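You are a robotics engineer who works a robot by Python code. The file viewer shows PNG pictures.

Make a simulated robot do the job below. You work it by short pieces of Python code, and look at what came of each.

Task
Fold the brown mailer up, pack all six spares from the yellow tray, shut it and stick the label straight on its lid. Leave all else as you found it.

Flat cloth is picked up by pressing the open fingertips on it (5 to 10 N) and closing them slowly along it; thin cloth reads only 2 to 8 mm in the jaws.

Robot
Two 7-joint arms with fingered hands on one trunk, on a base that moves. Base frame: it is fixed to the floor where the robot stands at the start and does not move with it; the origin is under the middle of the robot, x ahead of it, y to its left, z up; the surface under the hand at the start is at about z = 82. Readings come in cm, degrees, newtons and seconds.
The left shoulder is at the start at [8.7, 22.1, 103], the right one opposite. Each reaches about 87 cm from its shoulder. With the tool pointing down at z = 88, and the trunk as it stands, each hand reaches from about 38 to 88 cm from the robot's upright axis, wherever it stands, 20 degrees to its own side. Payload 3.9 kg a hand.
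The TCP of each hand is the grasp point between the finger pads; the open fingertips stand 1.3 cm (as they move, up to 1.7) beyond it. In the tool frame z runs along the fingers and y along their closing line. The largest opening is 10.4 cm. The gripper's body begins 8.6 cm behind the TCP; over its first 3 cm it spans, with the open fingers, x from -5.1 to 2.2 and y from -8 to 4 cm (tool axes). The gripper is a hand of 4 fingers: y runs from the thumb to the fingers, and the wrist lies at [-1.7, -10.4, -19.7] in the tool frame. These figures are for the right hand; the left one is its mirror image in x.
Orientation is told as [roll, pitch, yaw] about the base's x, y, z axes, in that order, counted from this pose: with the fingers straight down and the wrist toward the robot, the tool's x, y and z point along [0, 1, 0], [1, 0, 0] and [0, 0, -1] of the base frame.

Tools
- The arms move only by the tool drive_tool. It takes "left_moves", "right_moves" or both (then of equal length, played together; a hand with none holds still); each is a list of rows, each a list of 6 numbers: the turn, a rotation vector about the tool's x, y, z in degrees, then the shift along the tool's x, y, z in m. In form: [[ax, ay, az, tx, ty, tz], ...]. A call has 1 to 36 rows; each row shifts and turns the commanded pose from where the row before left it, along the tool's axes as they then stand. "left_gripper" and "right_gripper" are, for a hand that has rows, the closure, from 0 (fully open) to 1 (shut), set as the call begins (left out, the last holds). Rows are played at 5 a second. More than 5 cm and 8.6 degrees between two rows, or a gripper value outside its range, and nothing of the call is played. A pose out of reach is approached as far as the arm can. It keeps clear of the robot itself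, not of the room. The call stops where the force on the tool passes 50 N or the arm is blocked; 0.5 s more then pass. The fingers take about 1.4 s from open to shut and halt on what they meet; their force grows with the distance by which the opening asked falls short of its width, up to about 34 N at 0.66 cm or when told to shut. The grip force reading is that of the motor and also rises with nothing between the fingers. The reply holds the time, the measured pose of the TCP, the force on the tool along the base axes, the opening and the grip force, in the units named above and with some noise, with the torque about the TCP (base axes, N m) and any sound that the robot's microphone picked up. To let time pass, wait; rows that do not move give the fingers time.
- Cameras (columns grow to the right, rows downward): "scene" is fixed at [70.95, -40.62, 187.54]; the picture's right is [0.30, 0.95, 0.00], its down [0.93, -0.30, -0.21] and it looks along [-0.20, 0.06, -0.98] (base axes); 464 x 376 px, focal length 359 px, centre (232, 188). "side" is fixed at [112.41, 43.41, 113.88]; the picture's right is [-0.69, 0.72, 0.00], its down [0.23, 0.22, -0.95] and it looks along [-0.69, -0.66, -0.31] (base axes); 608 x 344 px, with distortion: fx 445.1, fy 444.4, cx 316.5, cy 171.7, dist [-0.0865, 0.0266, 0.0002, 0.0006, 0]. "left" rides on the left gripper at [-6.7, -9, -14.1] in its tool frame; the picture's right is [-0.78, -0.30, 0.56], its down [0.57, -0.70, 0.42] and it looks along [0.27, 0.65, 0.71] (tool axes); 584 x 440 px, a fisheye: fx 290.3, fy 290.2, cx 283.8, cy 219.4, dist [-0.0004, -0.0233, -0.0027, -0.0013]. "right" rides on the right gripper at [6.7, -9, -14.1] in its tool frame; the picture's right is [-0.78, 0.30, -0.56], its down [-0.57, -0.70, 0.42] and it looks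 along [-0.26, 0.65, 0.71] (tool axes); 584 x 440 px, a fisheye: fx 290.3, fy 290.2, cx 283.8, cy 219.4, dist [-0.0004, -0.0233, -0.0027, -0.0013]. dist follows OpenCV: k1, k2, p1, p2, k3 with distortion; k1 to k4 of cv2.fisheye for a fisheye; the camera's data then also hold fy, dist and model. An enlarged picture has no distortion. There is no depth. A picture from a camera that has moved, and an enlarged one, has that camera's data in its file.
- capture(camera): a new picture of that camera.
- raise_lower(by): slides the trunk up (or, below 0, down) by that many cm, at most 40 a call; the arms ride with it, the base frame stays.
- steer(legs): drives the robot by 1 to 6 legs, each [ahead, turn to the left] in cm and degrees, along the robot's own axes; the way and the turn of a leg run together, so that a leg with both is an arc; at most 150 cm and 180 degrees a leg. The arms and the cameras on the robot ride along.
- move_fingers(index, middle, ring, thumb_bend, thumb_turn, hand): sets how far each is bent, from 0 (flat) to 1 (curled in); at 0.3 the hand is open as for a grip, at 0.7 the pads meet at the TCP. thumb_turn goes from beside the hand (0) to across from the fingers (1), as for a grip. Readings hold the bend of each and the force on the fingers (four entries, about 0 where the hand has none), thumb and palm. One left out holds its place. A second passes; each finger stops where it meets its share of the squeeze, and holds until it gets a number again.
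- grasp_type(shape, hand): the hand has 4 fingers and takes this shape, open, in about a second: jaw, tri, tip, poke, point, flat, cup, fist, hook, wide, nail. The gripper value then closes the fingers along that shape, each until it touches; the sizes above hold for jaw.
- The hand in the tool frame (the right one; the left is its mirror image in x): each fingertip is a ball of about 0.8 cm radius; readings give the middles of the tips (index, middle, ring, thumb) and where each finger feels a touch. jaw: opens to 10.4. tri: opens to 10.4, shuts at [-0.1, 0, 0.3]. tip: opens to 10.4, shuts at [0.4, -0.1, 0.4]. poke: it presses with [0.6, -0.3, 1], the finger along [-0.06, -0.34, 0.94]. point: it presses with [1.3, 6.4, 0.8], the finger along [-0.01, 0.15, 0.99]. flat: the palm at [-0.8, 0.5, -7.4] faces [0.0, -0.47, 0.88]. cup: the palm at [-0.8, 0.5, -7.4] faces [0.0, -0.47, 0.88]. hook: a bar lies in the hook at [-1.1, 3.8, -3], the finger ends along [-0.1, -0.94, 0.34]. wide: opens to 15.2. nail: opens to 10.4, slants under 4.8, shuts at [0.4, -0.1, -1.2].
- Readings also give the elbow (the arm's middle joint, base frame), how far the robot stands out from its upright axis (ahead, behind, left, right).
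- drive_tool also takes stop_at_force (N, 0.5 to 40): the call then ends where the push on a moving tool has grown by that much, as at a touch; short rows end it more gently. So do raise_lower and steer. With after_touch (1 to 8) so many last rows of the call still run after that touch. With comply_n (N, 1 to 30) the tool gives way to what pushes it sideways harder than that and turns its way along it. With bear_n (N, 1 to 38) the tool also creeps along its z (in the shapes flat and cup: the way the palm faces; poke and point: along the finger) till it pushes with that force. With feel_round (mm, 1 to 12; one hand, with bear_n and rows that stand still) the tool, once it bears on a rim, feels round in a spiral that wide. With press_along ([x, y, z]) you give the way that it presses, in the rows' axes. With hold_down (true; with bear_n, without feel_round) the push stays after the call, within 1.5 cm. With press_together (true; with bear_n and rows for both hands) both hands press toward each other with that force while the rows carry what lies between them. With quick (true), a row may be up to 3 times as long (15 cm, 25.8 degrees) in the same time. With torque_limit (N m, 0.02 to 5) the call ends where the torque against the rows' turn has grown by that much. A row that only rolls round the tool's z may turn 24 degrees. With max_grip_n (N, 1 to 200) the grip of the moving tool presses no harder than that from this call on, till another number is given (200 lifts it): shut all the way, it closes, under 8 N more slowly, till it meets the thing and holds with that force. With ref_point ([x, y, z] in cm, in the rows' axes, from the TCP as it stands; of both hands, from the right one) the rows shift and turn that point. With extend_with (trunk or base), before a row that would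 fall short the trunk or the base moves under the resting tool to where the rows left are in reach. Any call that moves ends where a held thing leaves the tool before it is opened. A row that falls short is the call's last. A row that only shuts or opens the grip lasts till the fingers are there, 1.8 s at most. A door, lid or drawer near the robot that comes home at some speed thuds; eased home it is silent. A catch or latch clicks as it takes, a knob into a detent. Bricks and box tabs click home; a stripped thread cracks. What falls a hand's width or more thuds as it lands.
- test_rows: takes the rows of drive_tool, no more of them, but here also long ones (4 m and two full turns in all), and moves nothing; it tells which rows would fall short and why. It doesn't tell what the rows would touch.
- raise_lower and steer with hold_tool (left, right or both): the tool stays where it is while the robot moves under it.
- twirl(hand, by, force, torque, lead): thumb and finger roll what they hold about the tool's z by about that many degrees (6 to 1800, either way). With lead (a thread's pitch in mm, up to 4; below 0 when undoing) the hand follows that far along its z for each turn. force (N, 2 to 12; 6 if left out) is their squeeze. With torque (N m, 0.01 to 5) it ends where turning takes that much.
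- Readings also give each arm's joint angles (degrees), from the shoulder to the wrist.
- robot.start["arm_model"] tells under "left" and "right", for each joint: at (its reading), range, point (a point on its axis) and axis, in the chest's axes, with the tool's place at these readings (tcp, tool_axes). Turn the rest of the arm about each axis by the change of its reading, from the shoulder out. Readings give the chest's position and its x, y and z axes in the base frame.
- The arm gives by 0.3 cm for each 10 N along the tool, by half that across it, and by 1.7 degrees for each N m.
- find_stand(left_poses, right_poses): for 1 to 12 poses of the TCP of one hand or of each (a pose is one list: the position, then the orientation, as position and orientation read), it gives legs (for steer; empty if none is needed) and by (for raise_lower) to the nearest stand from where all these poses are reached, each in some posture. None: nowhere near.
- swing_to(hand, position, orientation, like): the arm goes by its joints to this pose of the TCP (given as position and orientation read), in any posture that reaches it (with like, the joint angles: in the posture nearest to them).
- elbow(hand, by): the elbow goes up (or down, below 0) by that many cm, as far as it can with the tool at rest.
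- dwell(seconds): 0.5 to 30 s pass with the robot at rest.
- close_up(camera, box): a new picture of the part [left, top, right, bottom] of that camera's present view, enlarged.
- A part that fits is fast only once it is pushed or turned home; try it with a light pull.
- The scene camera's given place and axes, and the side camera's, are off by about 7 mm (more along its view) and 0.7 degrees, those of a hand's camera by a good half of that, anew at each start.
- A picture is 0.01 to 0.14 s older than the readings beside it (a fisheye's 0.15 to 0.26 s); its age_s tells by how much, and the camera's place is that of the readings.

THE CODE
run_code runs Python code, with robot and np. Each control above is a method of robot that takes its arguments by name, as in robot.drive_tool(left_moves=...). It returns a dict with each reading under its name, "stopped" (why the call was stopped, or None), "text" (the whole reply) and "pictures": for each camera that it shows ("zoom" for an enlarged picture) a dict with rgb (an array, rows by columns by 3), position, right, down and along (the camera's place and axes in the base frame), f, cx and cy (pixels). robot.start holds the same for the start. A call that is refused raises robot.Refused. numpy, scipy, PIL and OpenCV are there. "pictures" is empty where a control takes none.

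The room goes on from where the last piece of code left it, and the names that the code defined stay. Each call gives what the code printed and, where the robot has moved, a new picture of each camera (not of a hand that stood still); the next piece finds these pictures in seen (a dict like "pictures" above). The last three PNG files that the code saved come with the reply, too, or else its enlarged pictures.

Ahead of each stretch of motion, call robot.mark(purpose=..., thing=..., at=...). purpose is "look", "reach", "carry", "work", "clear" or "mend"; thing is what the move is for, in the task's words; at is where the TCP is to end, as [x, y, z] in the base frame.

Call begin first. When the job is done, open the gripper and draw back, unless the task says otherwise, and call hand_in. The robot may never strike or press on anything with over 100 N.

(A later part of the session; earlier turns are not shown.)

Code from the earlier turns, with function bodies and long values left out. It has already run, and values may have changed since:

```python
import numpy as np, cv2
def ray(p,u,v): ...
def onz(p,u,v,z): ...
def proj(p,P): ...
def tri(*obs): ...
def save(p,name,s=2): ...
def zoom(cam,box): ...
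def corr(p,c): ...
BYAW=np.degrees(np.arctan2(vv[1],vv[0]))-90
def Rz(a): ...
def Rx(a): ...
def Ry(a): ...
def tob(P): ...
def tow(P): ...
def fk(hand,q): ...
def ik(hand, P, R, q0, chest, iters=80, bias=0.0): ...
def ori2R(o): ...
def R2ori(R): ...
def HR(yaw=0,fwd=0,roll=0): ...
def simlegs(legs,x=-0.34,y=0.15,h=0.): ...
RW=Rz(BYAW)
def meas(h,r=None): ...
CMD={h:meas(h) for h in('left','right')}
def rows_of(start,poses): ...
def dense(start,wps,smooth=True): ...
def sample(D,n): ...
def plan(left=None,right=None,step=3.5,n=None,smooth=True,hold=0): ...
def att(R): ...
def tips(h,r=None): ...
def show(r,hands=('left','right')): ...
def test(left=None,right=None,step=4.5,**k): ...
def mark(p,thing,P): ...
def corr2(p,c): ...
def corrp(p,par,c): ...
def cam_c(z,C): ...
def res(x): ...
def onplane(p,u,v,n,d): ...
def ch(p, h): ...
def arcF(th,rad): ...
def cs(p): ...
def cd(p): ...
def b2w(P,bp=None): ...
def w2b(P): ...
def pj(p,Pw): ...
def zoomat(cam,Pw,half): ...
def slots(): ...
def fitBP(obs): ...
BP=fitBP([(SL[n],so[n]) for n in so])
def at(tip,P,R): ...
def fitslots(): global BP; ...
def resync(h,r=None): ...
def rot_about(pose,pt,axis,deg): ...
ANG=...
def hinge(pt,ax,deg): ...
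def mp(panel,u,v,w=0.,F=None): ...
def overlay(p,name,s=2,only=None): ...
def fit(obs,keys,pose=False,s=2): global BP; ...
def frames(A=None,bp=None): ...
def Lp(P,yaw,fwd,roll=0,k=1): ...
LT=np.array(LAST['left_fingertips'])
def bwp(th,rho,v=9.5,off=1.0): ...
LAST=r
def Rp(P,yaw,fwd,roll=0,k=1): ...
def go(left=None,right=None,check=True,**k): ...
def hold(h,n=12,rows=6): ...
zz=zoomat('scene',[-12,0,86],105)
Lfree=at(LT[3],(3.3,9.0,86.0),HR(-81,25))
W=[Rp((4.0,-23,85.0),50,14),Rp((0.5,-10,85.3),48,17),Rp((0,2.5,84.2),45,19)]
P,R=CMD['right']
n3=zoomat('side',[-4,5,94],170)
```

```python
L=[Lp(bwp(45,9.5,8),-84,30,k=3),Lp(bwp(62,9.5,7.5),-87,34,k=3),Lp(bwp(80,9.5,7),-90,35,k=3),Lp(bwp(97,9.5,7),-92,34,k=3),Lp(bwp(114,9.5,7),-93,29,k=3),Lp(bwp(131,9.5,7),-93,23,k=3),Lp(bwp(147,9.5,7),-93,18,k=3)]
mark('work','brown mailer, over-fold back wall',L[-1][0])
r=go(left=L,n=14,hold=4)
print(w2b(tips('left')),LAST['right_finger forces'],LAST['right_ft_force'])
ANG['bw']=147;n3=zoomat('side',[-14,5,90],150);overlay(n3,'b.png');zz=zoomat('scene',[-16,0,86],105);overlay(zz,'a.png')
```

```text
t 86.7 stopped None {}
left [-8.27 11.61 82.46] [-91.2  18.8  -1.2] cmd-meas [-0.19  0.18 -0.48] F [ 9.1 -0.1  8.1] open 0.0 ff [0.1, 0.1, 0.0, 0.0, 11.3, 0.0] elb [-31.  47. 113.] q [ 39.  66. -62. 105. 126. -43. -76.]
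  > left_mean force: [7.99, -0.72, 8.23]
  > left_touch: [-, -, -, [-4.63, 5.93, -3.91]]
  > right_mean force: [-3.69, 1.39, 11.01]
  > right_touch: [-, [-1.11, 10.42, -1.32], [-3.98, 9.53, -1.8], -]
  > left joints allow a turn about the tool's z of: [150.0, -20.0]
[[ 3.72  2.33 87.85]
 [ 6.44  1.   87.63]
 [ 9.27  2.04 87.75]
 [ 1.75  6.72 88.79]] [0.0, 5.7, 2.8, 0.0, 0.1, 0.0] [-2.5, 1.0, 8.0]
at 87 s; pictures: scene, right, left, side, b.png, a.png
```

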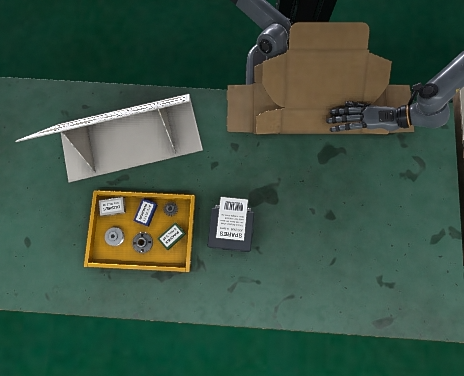

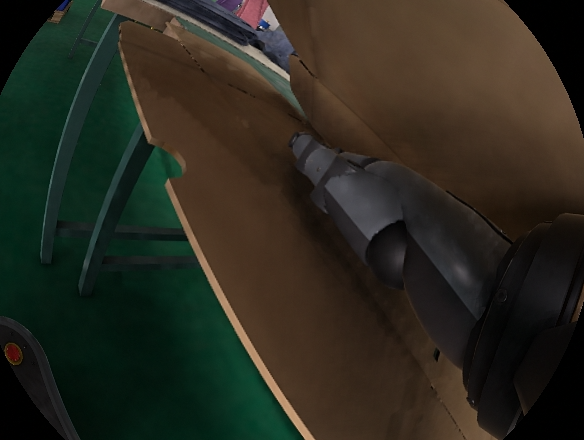

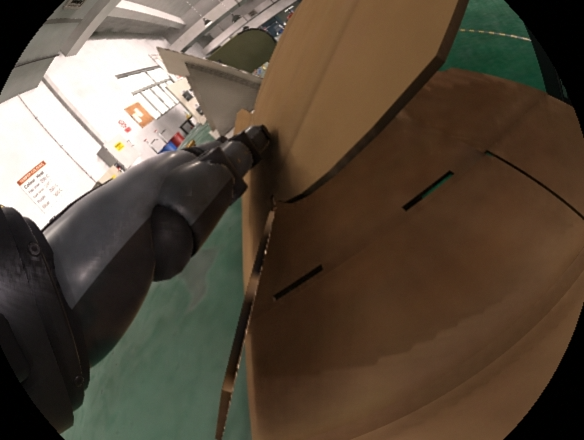

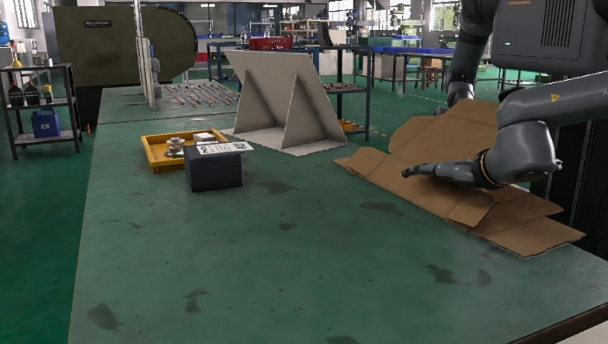

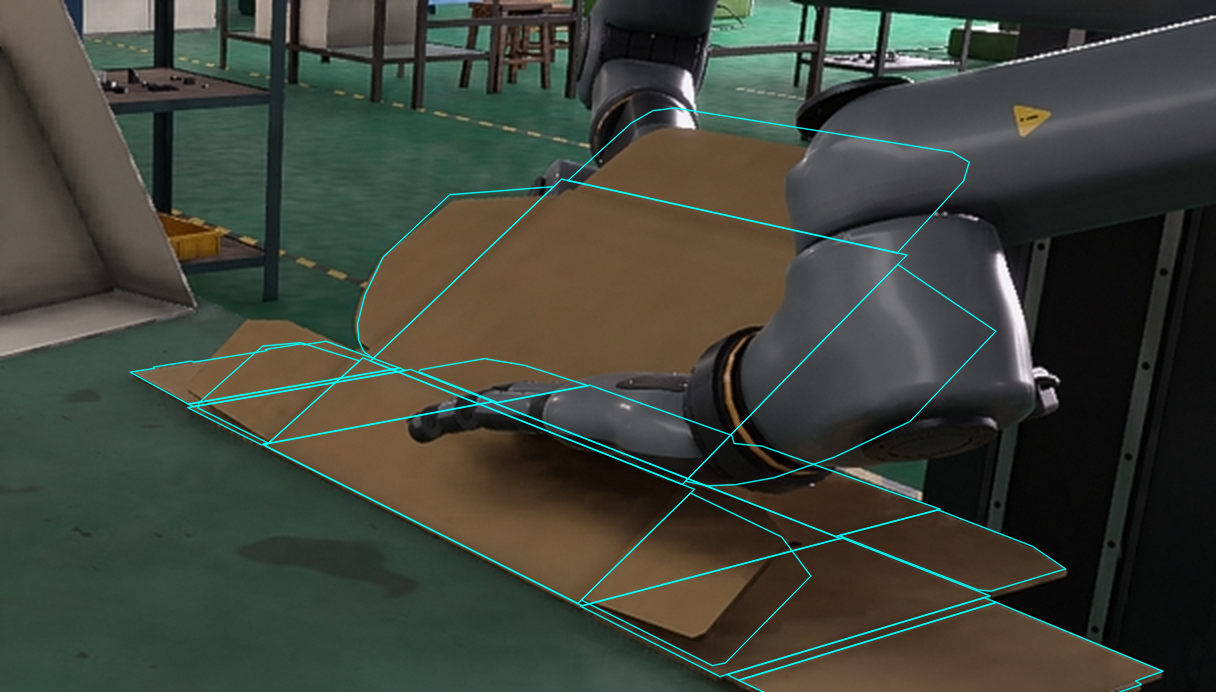

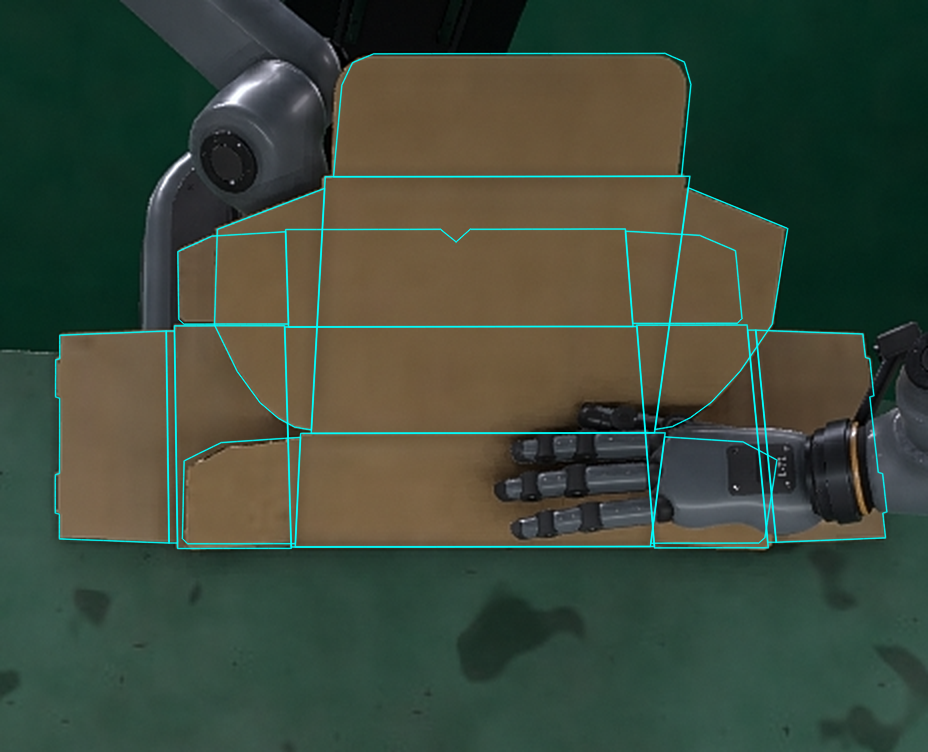

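```python
mark('clear','brown mailer, back wall',Lp(bwp(95,9.5,7),-92,32,k=3)[0])
r=go(left=[Lp(bwp(131,9.5,7),-93,23,k=3),Lp(bwp(114,9.5,7),-93,29,k=3),Lp(bwp(95,9.5,7),-92,32,k=3)],n=6,hold=4)
ANG['bw']=95;n3=zoomat('side',[-8,5,94],170);overlay(n3,'b.png')
```

```text
t 89.2 stopped None {}
left [-0.89 10.38 84.86] [-91.2  31.7  -0.3] cmd-meas [-0.08 -0.05 -0.09] F [ 0.7 -0.7  0.4] open 0.0 ff [0.1, 0.0, 0.1, 0.0, 0.7, 0.0] elb [-28.  43. 110.] q [ 39.  54. -51.  83. 138. -57. -90.]
  > left_mean force: [0.75, 0.01, 0.25]
  > left_touch: [-, -, -, [-4.88, 5.76, -4.62]]
  > right_mean force: [-2.58, 1.7, 9.49]
  > right_touch: [[1.68, 9.28, -2.03], [-1.11, 10.36, -1.52], [-3.89, 9.52, -1.74], -]
  > left joints allow a turn about the tool's z of: [120.0, -80.0]
at 89 s; pictures: scene, left, side, b.png
```

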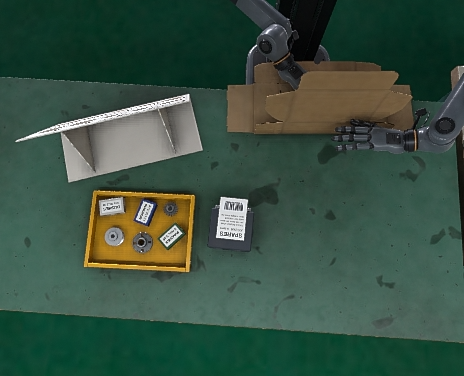

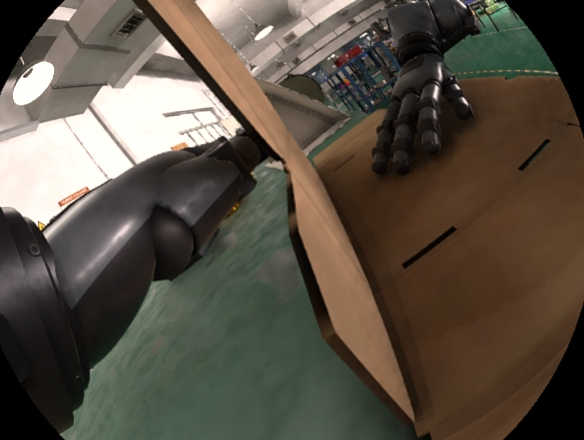

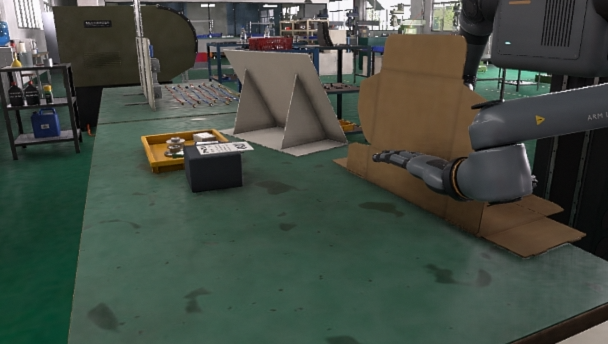

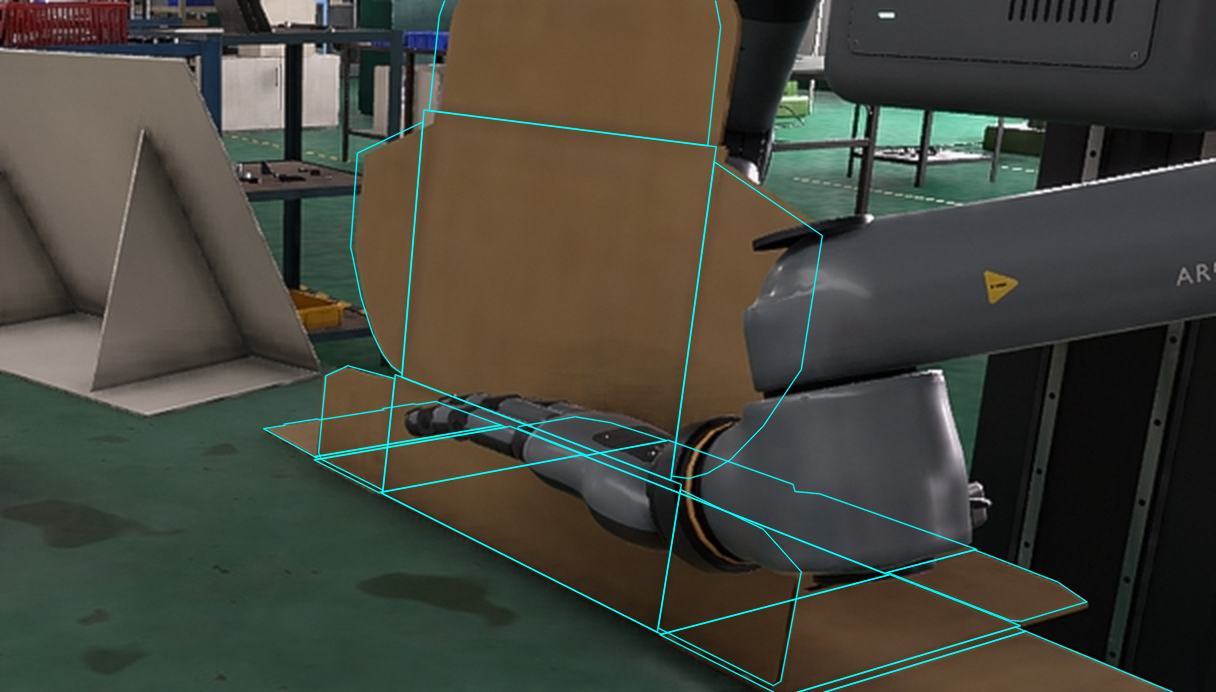

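```python
mark('work','brown mailer, hold the crease',CMD['left'][0])
for i in range(2):
    r=robot.dwell(seconds=3);LAST=r
    print(r['t'],RW.T@np.array(r.get('left_mean force',r['left_ft_force'])),r['left_finger forces'])
```

```text
92.2 [ 0.91 -0.29  0.24] [0.0, 0.0, 0.1, 0.0, 0.7, 0.0]
95.2 [ 0.52 -0.06  0.25] [0.0, 0.0, 0.1, 0.1, 0.7, 0.0]
at 95 s; pictures: scene, right, left, side
```

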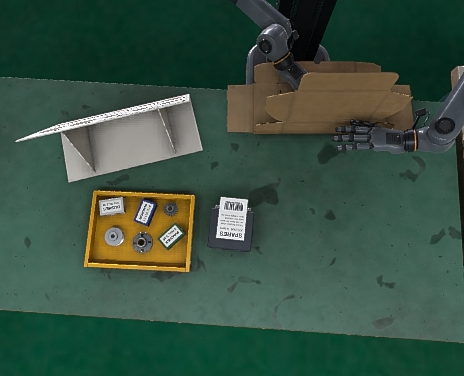

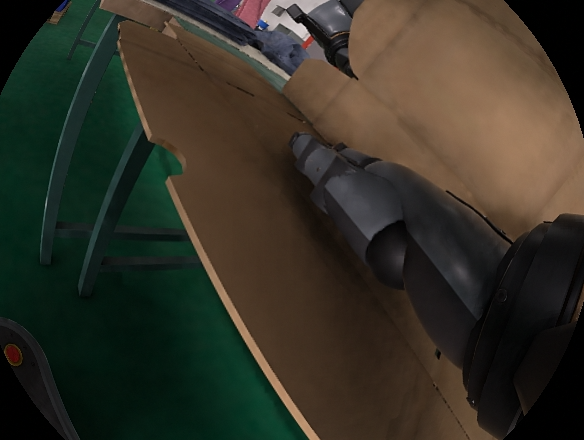

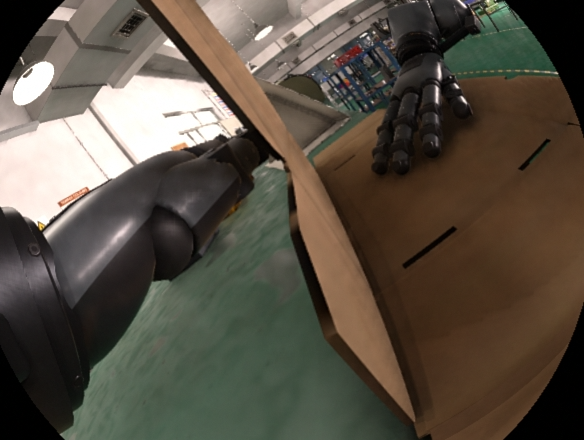

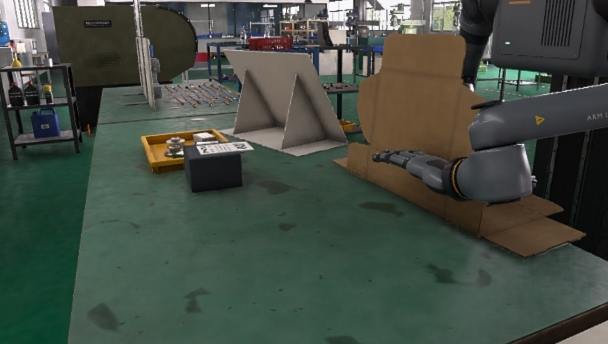

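```python
mark('clear','brown mailer, back wall',Lp(bwp(55,9.5,9),-86,32,k=3)[0])
r=go(left=[Lp(bwp(75,9.5,8),-89,33,k=3),Lp(bwp(55,9.5,9),-86,32,k=3)],n=6,hold=4)
ANG['bw']=68;n3=zoomat('side',[-4,5,96],170);overlay(n3,'b.png')
```

```text
t 97.7 stopped None {}
left [ 4.83 12.84 82.5 ] [-85.2  31.8  -0.4] cmd-meas [ 0.02 -0.03 -0.07] F [ 0.3 -0.1  0. ] open 9.6 ff [0.0, 0.1, 0.0, 0.1, 0.0, 0.0] elb [-26.  39. 108.] q [ 42.  45. -48.  65. 136. -61. -93.]
  > left_mean force: [0.05, 0.24, -0.12]
  > right_mean force: [-1.6, 0.61, 11.5]
  > right_touch: [[1.57, 9.24, -1.78], [-1.12, 10.31, -1.25], [-3.82, 9.39, -1.74], -]
  > left joints allow a turn about the tool's z of: [100.0, -80.0]
at 98 s; pictures: scene, right, left, side, b.png
```

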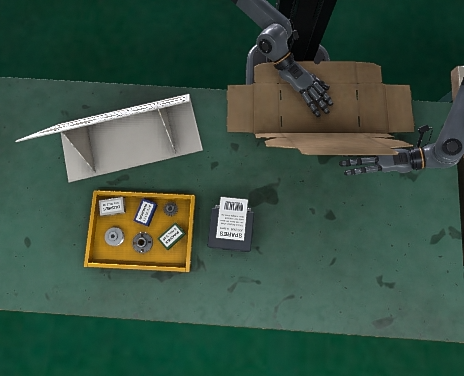

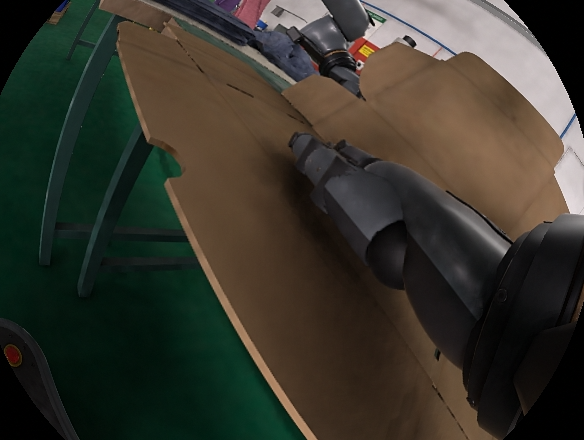

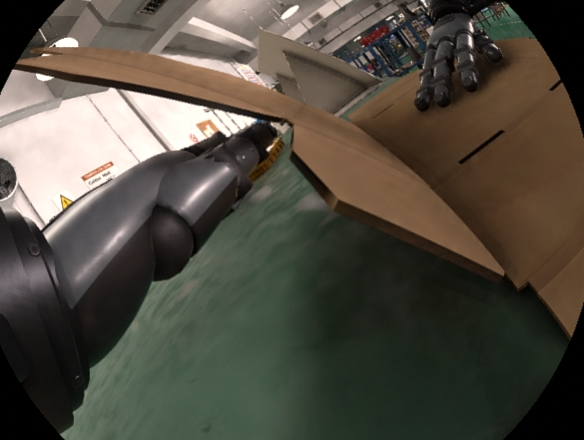

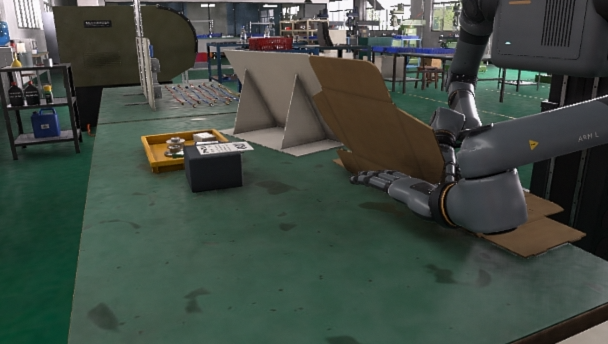

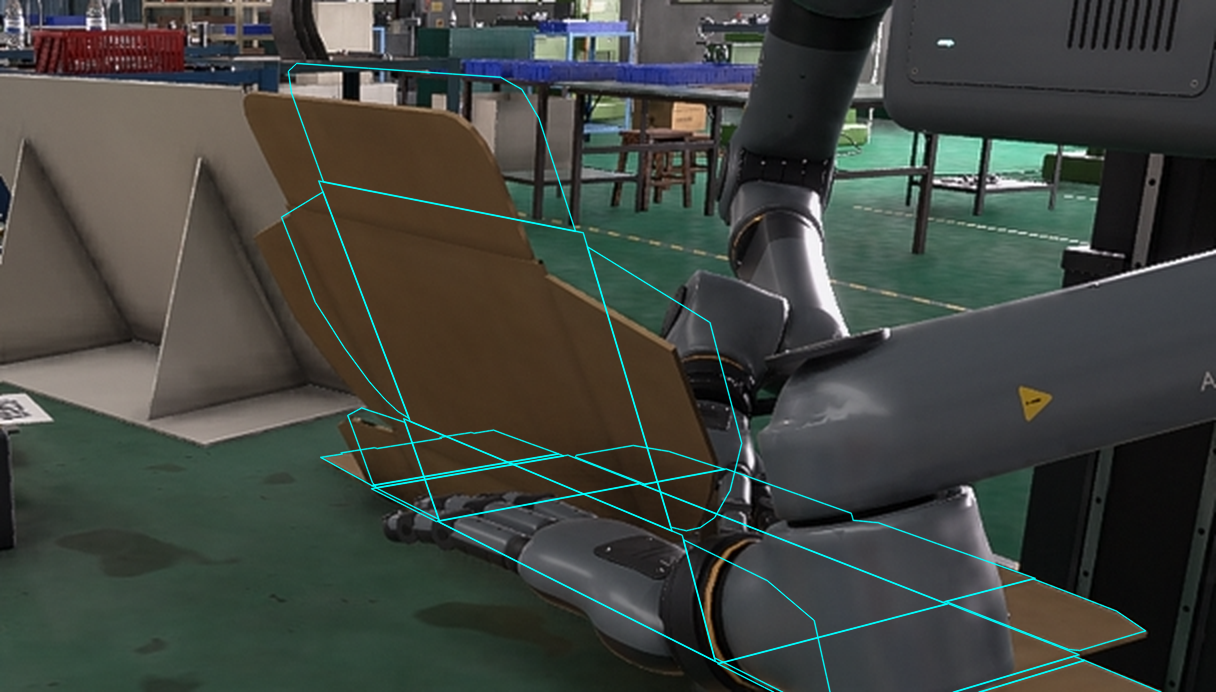

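```python
fit([(n3,541,261,'lid',32.95,11.84),(n3,675,348,'dL',29.73,18.74),(n3,256,238,'dR',29.73,-18.74)],['bw'])
mark('reach','brown mailer, left back ear',Lp((14,19.3,87),-85,0,k=0)[0])
r=go(left=[Lp((17,13,87),-85,20,k=0),Lp((14.5,19.3,87),-85,0,k=0)],step=3.5)
r=robot.move_fingers(index=0.0,middle=0.95,ring=0.95,hand='left');LAST=r
print(r['left_fingertips'],w2b(tips('left')))
n3=zoomat('side',[0,18,88],110);overlay(n3,'b.png',only=['bw','eLB','dL','oL'])
```

```text
{'bw': 62.3} [-13.69   1.09   0.55] res [ 0.04 -0.03 -0.1   0.03 -0.13 -0.25]
t 99.4 stopped None {}
left [ 1.43 30.18 84.6 ] [-83.9   0.   -0.1] cmd-meas [-0.07 -0.05 -0.03] F [ 0.3 -0.1 -0.2] open 9.6 ff [0.1, 0.1, 0.0, 0.0, 0.0, 0.0] elb [-30.  47. 118.] q [ 47.  71. -60.  87. 119. -59. -74.]
  > right_touch: [[1.73, 9.46, -1.98], [-1.09, 10.46, -1.45], [-3.89, 9.52, -1.78], -]
  > left joints allow a turn about the tool's z of: [130.0, -40.0]
[[-1.59, 9.52, -2.43], [1.1, 4.34, 0.99], [3.37, 3.76, 0.41], [-4.2, 5.61, -4.65]] [[14.76 19.29 87.05]
 [16.93 24.7  83.62]
 [19.13 25.49 84.19]
 [11.79 22.93 89.27]]
at 101 s; pictures: scene, left, side, b.png
```

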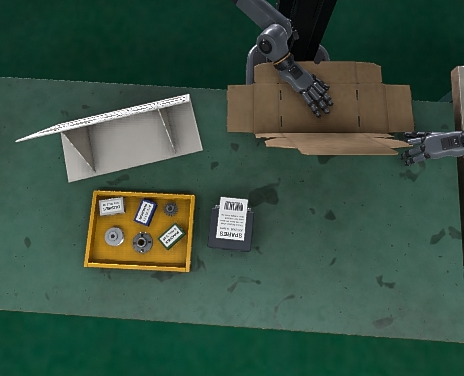

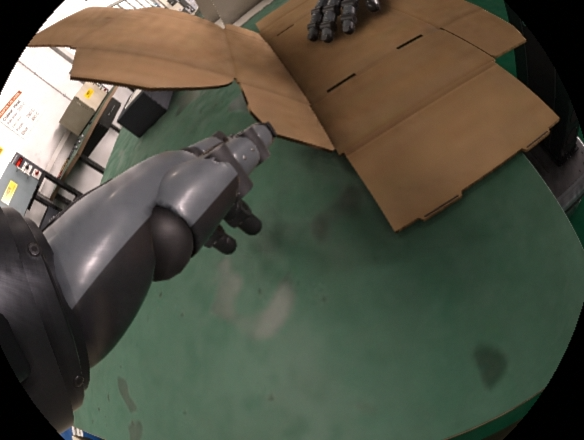

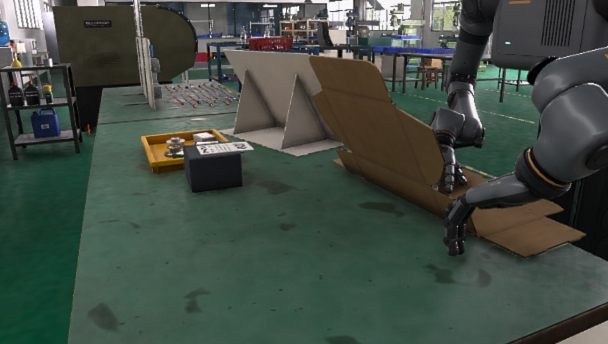

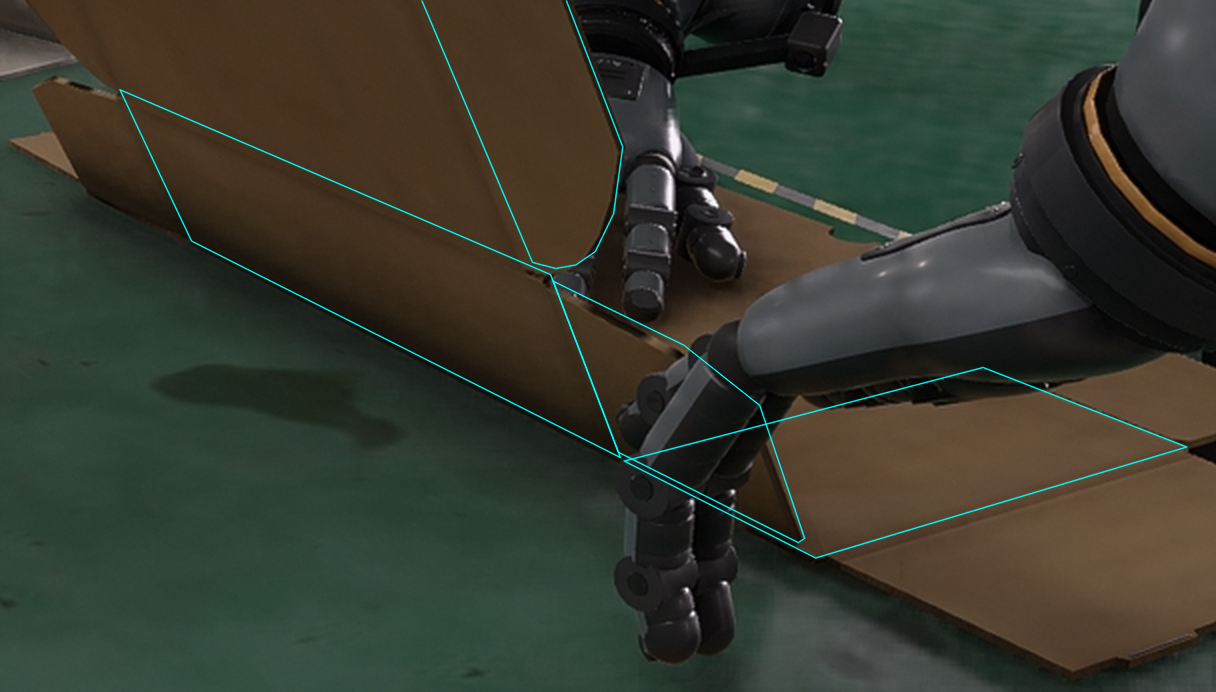

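```python
r=robot.dwell(seconds=1.5);LAST=r;print(r['left_fingertips'],r['left_bend'])
def earp(S,T,thw,beta,s,t,off=0.95):
    "point off the outer face of an ear; S=+1 left, T=+1 back"
    a=np.array([T*np.cos(np.radians(thw)),0,np.sin(np.radians(thw))]);n=np.array([-T*np.sin(np.radians(thw)),0,np.cos(np.radians(thw))]);y=np.array([0,S,0.]);b=np.radians(beta)
    return np.array([T*8.48,S*12.57,82.15])+t*a+s*(np.cos(b)*y+np.sin(b)*n)+off*(np.sin(b)*y-np.cos(b)*n)
if min(r['left_bend'][1:3])>0.8:
    L=[Lp(earp(1,1,62,b,5.6,4.3),-85,0,k=0) for b in(-8,15,40,65,90)]+[Lp(earp(1,1,58,110,5.8,4.3),-85,0,k=0),Lp(earp(1,1,54,127,6.0,4.3),-85,0,k=0)]
    mark('work','brown mailer, fold left back ear in',L[-1][0])
    r=go(left=L,step=1.7,hold=2)
    ANG.update(bw=56,eLB=127);zz=zoomat('scene',[-6,12,86],60);overlay(zz,'a.png',only=['bw','eLB','dL','oL','base'])
```

```text
[[-1.59, 9.52, -2.43], [1.05, -1.8, -2.3], [2.9, -2.04, -3.11], [-4.2, 5.61, -4.65]] [0.01, 0.84, 0.86, 0.34, 0.0]
t 105.4 stopped None {}
left [-6.28 20.45 86.38] [-84.2  -0.1   0.1] cmd-meas [-0.11  0.02 -0.03] F [-0.2  0.6 -0.4] open 3.62 ff [0.6, 0.0, 0.0, 0.1, 0.0, 0.0] elb [-32.  49. 120.] q [ 48.  80. -67. 116. 108. -44. -52.]
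  > left_mean force: [0.07, 0.09, 0.0]
  > left_touch: [[-1.27, 9.74, -1.29], -, -, -]
  > right_mean force: [-0.53, 0.91, 9.88]
  > right_touch: [[1.67, 9.29, -1.91], [-1.11, 10.41, -1.45], [-3.89, 9.52, -1.88], -]
  > left joints allow a turn about the tool's z of: [160.0, -20.0]
at 105 s; pictures: scene, left, side, a.png
```

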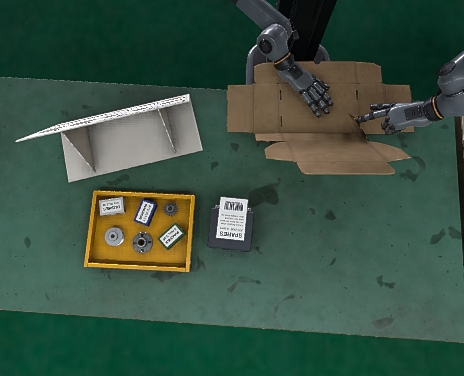

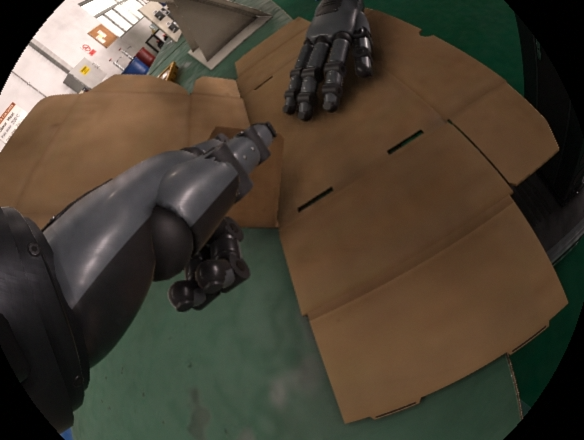

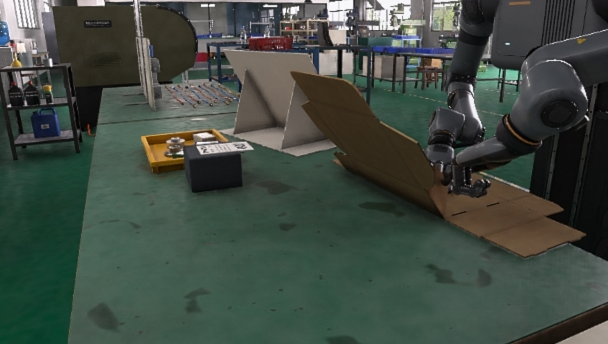

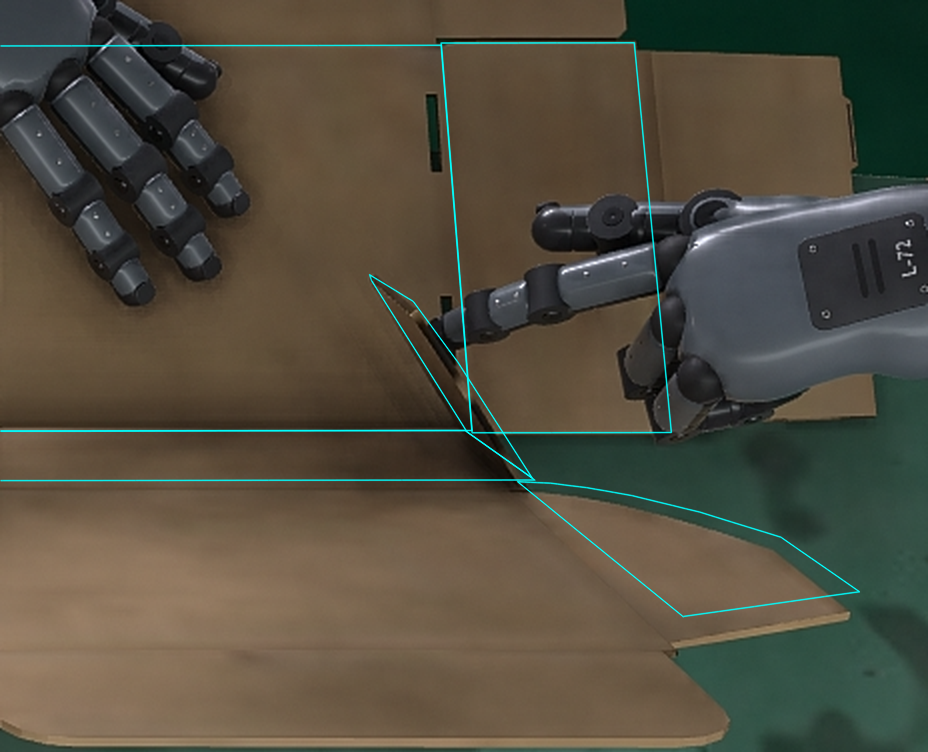

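```python
mark('clear','brown mailer, left back ear',Lp((-8,24,93),-80,15,k=0)[0])
r=go(left=[Lp((6.2,13.8,88.8),-85,0,k=0),Lp((6,20,89.5),-85,0,k=0),Lp((0,24,92),-82,6,k=0),Lp((-10,22,93),-78,15,k=0)],step=3.2,quiet=True)
r=robot.grasp_type(shape='flat',hand='left');LAST=r
resync('right')
mark('reach','brown mailer, hold the base',b2w((1,-2.5,83.5)))
r=go(right=[(CMD['right'][0]+[0,0,2.5],CMD['right'][1]),(b2w((-2,-7,84.5)),HR(65,8)),(b2w((0.5,-6,87)),HR(82,0))],step=3.2)
r=robot.grasp_type(shape='jaw',hand='right');LAST=r
r=go(right=[(b2w((0.8,-2.5,85.2)),HR(85,0)),(b2w((0.8,-2.5,84.1)),HR(85,0))],n=6,rg=0.92)
r=hold('right',18,5); print(w2b(tips('right')))
fitslots();ANG.update(bw=58,eLB=65);zz=zoomat('scene',[-12,5,86],100);overlay(zz,'a.png')
```

```text
t 111.7 stopped None {}
right [-13.14  -5.02  86.49] [81.9 -0.5  0.6] cmd-meas [0.   0.11 0.51] F [1.  0.1 0.1] open 9.6 ff [0.1, 0.0, 0.0, 0.0, 0.0, 0.1] elb [-31. -45. 113.] q [ 40.  64. -64. 130.  70. -47. -14.]
  > right joints allow a turn about the tool's z of: [140.0, -190.0]
t 114.3 stopped None {}
right [-12.98  -1.37  83.58] [84.9 -0.4  0.6] cmd-meas [ 0.11 -0.03  0.52] F [0.  0.2 0.7] open 1.09 ff [0.0, 0.1, 0.0, 0.0, 0.1, 0.0] elb [-30. -42. 110.] q [ 41.  55. -68. 124.  66. -48. -15.]
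  > right joints allow a turn about the tool's z of: [140.0, -190.0]
t 115.8 stopped None {}
right [-12.99  -1.21  83.66] [84.9 -0.1  0.2] cmd-meas [0. 0. 0.] F [ 0.9  0.4 20. ] open 0.83 ff [8.0, 1.7, 0.1, 0.1, 10.5, 0.1] elb [-29. -41. 110.] q [ 40.  55. -68. 123.  66. -47. -15.]
  > left_mean force: [0.01, -0.19, 0.13]
  > right_mean force: [0.47, -0.29, 14.9]
  > right_touch: [[1.21, 1.02, 1.22], [-1.36, 0.89, 1.21], -, [0.5, -1.45, 1.22]]
  > right joints allow a turn about the tool's z of: [140.0, -190.0]
[[-0.08 -1.28 83.24]
 [ 1.84 -1.24 83.28]
 [ 3.79 -1.45 83.52]
 [ 0.65 -3.26 83.44]]
BP [-13.75   1.03   0.69] res 0.03
['RB', 'LF', 'LB']
at 116 s; pictures: scene, right, left, side, a.png
```

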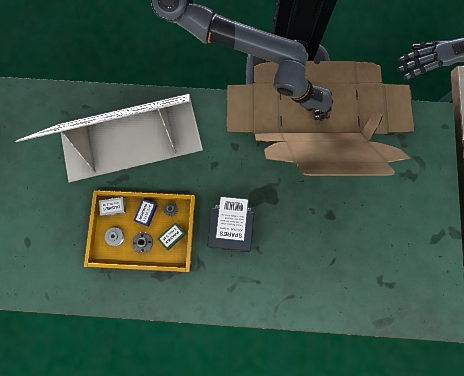

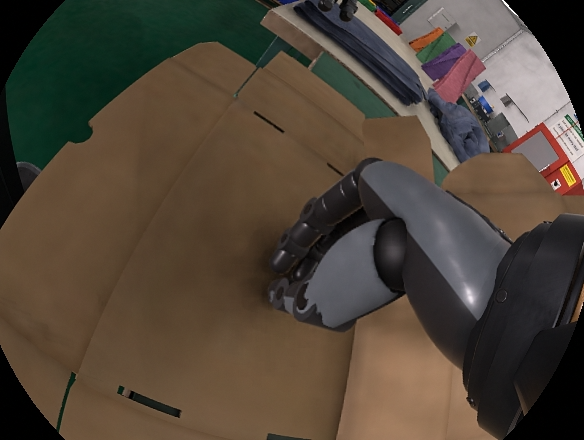

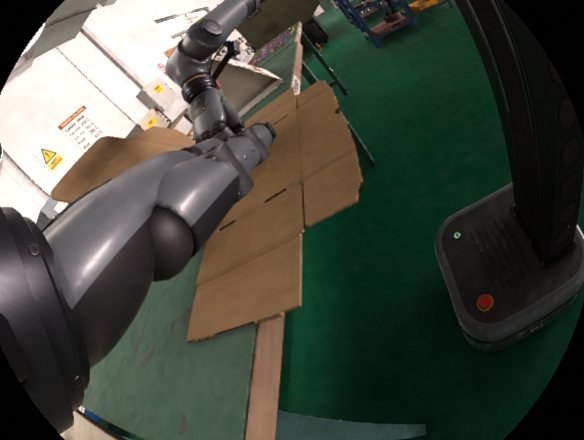

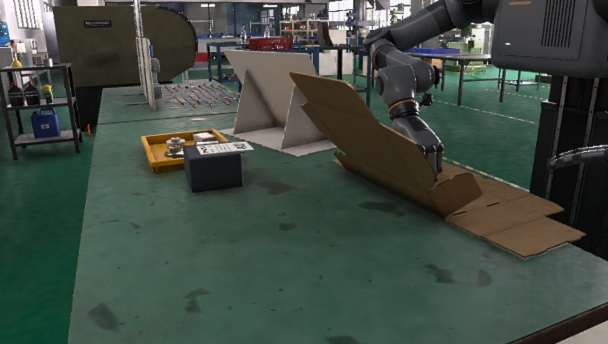

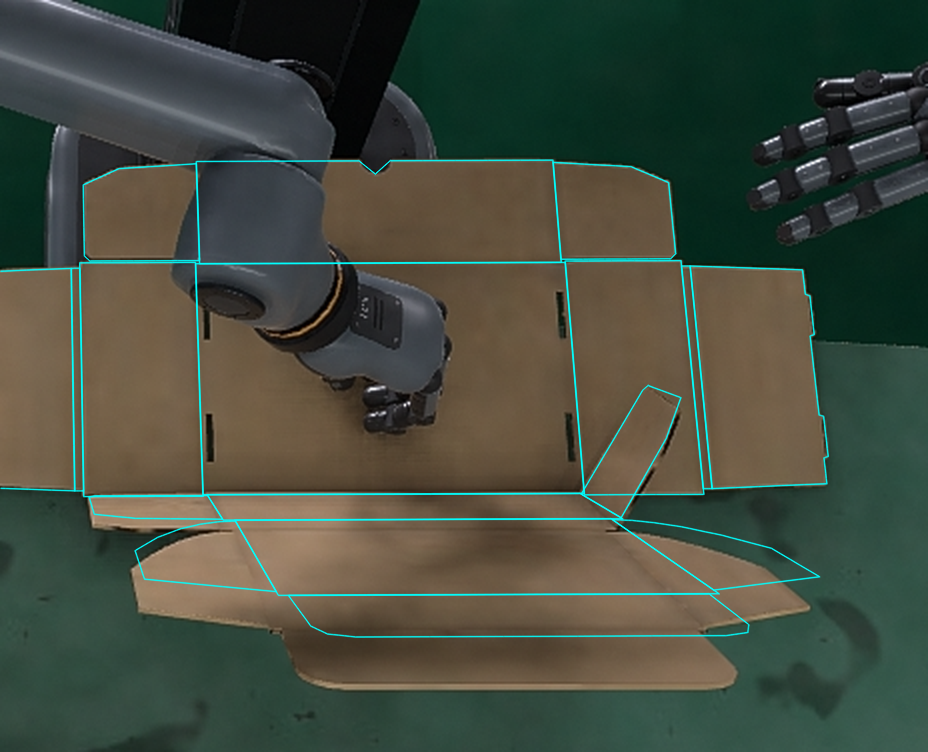

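```python
_go2=go
def go(left=None,right=None,**k):
    r=_go2(left=left,right=right,**k)
    for h,w in(('left',left),('right',right)):
        if w is not None and np.linalg.norm(r[h+'_ft_force'])<1.6 and max(r[h+'_finger forces'])<1 and np.linalg.norm(meas(h)[0]-CMD[h][0])>0.3: CMD[h]=meas(h)
    return r
def fwp(th,rho,v=8.5,off=1.0):
    t=np.radians(th);return (-8.48-rho*np.cos(t)-off*np.sin(t),v,82.15+rho*np.sin(t)-off*np.cos(t))
A=[Lp((-16.5,15,89),-75,28,k=2),Lp((-19,10,83),-73,38,k=2),Lp((-18,9,80.2),-73,40,k=2),Lp((-14.6,8.5,80.3),-73,40,k=2)]
Bw=[Lp(fwp(t,6.1),-73,p,k=2) for t,p in((0,40),(20,38),(45,33),(70,27),(95,21),(118,15),(138,10))]
test(left=A+Bw)
mark('reach','brown mailer, front wall',A[-1][0])
r=go(left=A,step=3); print(w2b(tips('left')))
```

```text
left hand would fall short: row 3, 4, 5, 6, 7, 8, 10, 11, 12, 13 (row 3: joint 3, 5 at its end (1 is at the shoulder); short by 2.0 cm and 2.0 degrees; another posture of the arm reaches the last pose; with extend_with the robot looks for a place from which the rows are in reach)
left fingertips at the last pose, as now bent (base frame): [[25.9, 10.2, 87.0], [28.6, 9.1, 86.8], [31.4, 10.0, 87.1], [23.3, 14.5, 88.6]]
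left hand would fall short: row 3, 4, 5, 6, 7, 8 (row 3: joint 3, 5 at its end (1 is at the shoulder); short by 2.2 cm and 2.0 degrees; another posture of the arm reaches the last pose; with extend_with the robot looks for a place from which the rows are in reach)
left fingertips at the last pose, as now bent (base frame): [[16.3, 13.2, 80.4], [19.0, 12.1, 80.7], [21.8, 13.0, 80.5], [13.8, 17.7, 79.7]]
Traceback (most recent call last):
  File "code59", line 14, in <module>
    r=go(left=A,step=3); print(w2b(tips('left')))
  File "code59", line 4, in go
    r=_go2(left=left,right=right,**k)
  File "code46", line 8, in go
    if 'short' in t: print(t); raise RuntimeError('would fall short')
                               ^^^^^^^^^^^^^^^^^^^^^^^^^^^^^^^^^^^^^^
RuntimeError: would fall short
at 116 s; pictures: scene, side
```

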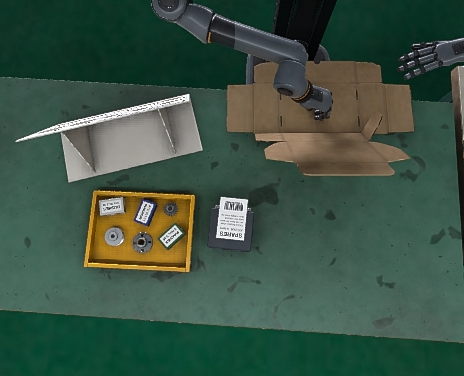

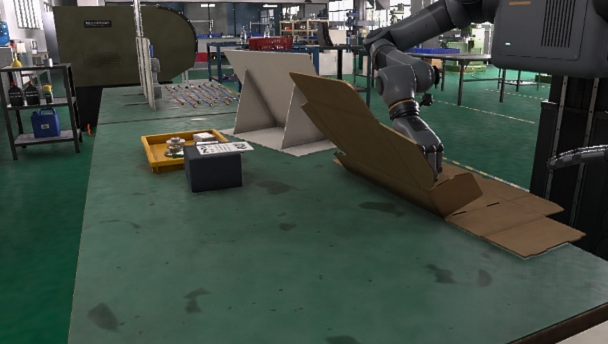

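```python
def chest(): return (tob(LAST['chest position']),LAST['robot x, y, heading'][2]-BYAW)
def ikpath(h,wps,ch=None,q=None,start=None,verbose=True):
    ch=ch or chest(); q=np.array(LAST[h+'_joint angles']) if q is None else q
    D=dense(start or CMD[h],wps); worst=0
    for i,(P,R) in enumerate(sample(D,max(2,int(D[0]/3)))):
        q,e,er,pts=ik(h,P,R,q,ch); worst=max(worst,e)
        if verbose and i%3==2: print('  ',q.round(0),round(e,1),pts[3].round(0))
    return q,worst
print(LAST['left_joint angles'],tob(LAST['left_elbow']))
for back in(0,12):
    c=chest();print(back);print(ikpath('left',A+Bw,(c[0]-[back,0,0],c[1])))
def shifted(wps,d): return [(P+np.array(d),R) for P,R in wps]
test(left=shifted(A+Bw,[12,0,0]))
```

```text
[54.7, 117.4, -95.4, 127.2, 164.9, -41.4, -114.7] [-46.88  50.36 132.06]
0
   [  89.  123. -144.  133.  164.  -38. -130.] 0.0 [-51.  51. 130.]
   [  81.  120. -144.  142.  164.  -26. -135.] 3.7 [-49.  51. 131.]
   [ -32.   68.  -35.  114.  159.  -40. -144.] 0.0 [-56.  49. 112.]
   [ -27.   71.  -35.  119.  159.  -34. -137.] 0.0 [-53.  50. 112.]
   [  -4.   96.  -46.  141.  153.  -10. -109.] 0.0 [-45.  53. 123.]
(array([  87.26,   89.44, -133.3 ,  141.23,  150.62,    3.39,  -92.22]), np.float64(5.780400375328003))
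12
   [ -10.  100.  -26.  121.  164.  -38. -110.] 0.0 [-57.  52. 125.]
   [ -18.   86.  -27.  122.  160.  -34. -118.] 0.0 [-60.  52. 119.]
   [ -16.   64.  -36.  109.  153.  -39. -126.] 0.0 [-62.  49. 108.]
   [  -8.   66.  -38.  111.  151.  -34. -118.] 0.0 [-59.  49. 109.]
   [ 23.  87. -61. 129. 135. -15. -81.] 0.0 [-52.  52. 120.]
(array([ 55.3 ,  85.9 , -92.63, 129.3 ,  98.65, -11.77, -39.05]), np.float64(0.0031770858857912473))
left hand would fall short: row 1, 2, 3, 4, 5, 6 (row 1: joint 3, 5 at its end (1 is at the shoulder); short by 0.7 cm and 1.0 degrees; another posture of the arm reaches the last pose; with extend_with the robot looks for a place from which the rows are in reach)
left fingertips at the last pose, as now bent (base frame): [[37.3, 6.5, 87.0], [40.0, 5.4, 86.8], [42.8, 6.3, 87.0], [34.7, 10.8, 88.6]]
at 116 s; pictures: scene, side
```

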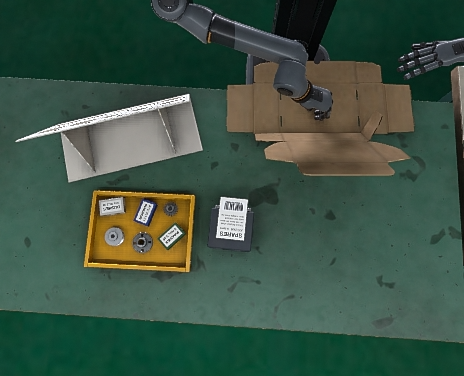

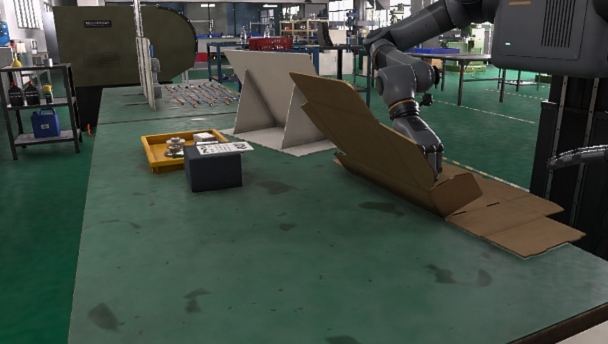

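```python
mark('reach','brown mailer, front wall',CMD['left'][0])
r=robot.steer(legs=[[-12,0]],hold_tool='both');LAST=r;show(r)
r=robot.elbow(hand='left',by=-22);LAST=r;show(r)
print(chest())
test(left=A+Bw)
```

```text
t 119.5 stopped None {}
left [-24.5   31.62  88.38] [-77.3  14.8  -0.1] cmd-meas [ 0.36  0.06 -0.18] F [-0.   0.4 -0.5] open 9.61 ff [0.1, 0.0, 0.0, 0.0, 0.1, 0.0] elb [-51.  52. 129.] q [  64.  100.  -94.  110.  162.  -44. -103.]
right [-13.    -1.28  83.53] [84.8 -0.5  0. ] cmd-meas [0.02 0.08 0.13] F [ 2.7  0.5 17.1] open 0.95 ff [3.3, 0.0, 0.1, 0.0, 14.2, 0.0] elb [-36. -36. 110.] q [ 50.  44. -64.  97.  84. -52. -33.]
  > right_touch: [[1.2, 1.18, 1.36], -, -, [0.48, -1.69, 1.3]]
t 122.5 stopped None {}
left [-24.56  31.74  88.25] [-77.2  14.8  -0.1] cmd-meas [ 0.42 -0.06 -0.05] F [ 1.1  0.3 -0.5] open 9.61 ff [0.0, 0.0, 0.1, 0.0, 0.0, 0.0] elb [-61.  48. 107.] q [-14.  59.   7. 114. 107. -73. -68.]
right [-13.01  -1.31  83.55] [84.8 -0.2  0.1] cmd-meas [0.02 0.1  0.11] F [ 2.1  0.3 19.8] open 0.89 ff [1.5, 0.0, 0.0, 0.0, 18.3, 0.0] elb [-37. -36. 110.] q [ 50.  44. -64.  97.  84. -52. -34.]
  > right_touch: [[1.22, 1.3, 1.25], -, -, [0.42, -1.74, 1.25]]
(array([-66.38,   1.33, 121.95]), np.float64(-0.9033918322957071))
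every row is in reach
left fingertips at the last pose, as now bent (base frame): [[25.6, 10.4, 86.9], [28.3, 9.3, 86.7], [31.1, 10.1, 86.9], [23.0, 14.6, 88.5]]
at 122 s; pictures: scene, side
```

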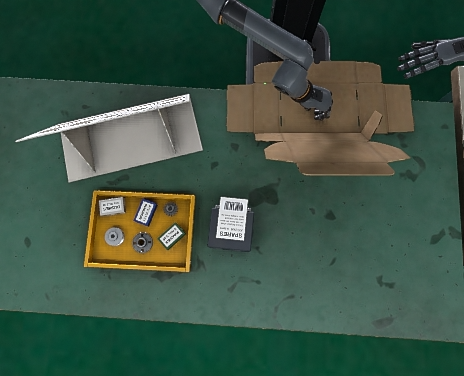

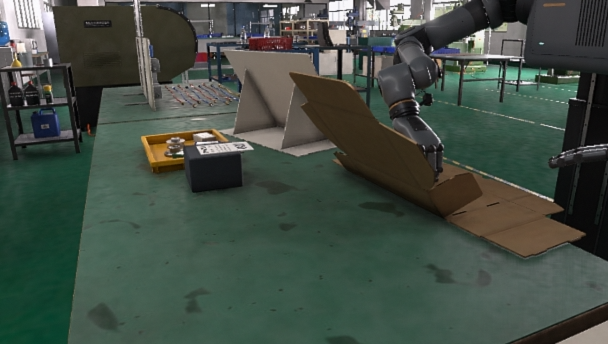

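```python
print(LAST.get('right_still pressing with'))
CMD['left']=meas('left')
mark('reach','brown mailer, front wall',A[-1][0])
r=go(left=A,step=3); print(w2b(tips('left')))
if np.linalg.norm(r['left_ft_force'])<3:
    mark('work','brown mailer, fold front wall up',Bw[4][0])
    r=go(left=Bw[:5],step=1.8); print(w2b(tips('left')))
ANG.update(bw=50,eLB=66,fw=95);zz=zoomat('scene',[-16,5,86],100);overlay(zz,'a.png')
```

```text
18
t 126.0 stopped None {}
left [-33.73  13.82  72.37] [-72.4  40.   -0.2] cmd-meas [-0.2  -0.12 -0.09] F [ 0.6 -0.   0. ] open 9.61 ff [0.1, 0.0, 0.1, 0.0, 0.1, 0.1] elb [-69.  36.  98.] q [ -25.   28.   -9.  105.  106.  -62. -100.]
  > right_touch: [[1.22, 1.2, 1.29], -, -, [0.25, -1.63, 1.35]]
  > left joints allow a turn about the tool's z of: [360.0, -80.0]
[[-19.72   7.05  80.35]
 [-16.76   6.89  80.52]
 [-14.4    8.51  80.42]
 [-23.44  10.56  79.55]]
t 128.1 stopped None {}
left [-29.08  15.89  82.77] [-72.8  20.7   0.4] cmd-meas [ 0.11  0.07 -0.15] F [-4.6  0.7 -1.7] open 9.61 ff [0.1, 0.1, 3.7, 0.0, 0.1, 0.1] elb [-66.  43. 102.] q [-20.  45. -11. 129.  83. -56. -58.]
  > left_touch: [-, -, [4.36, 10.56, -2.38], -]
  > right_touch: [[1.19, 1.27, 1.34], -, -, [0.39, -1.66, 1.28]]
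  > left joints allow a turn about the tool's z of: [240.0, -80.0]
[[-14.48   6.82  88.38]
 [-11.52   6.65  88.24]
 [ -9.06   8.21  88.61]
 [-18.19  10.37  89.08]]
at 128 s; pictures: scene, left, side, a.png
```

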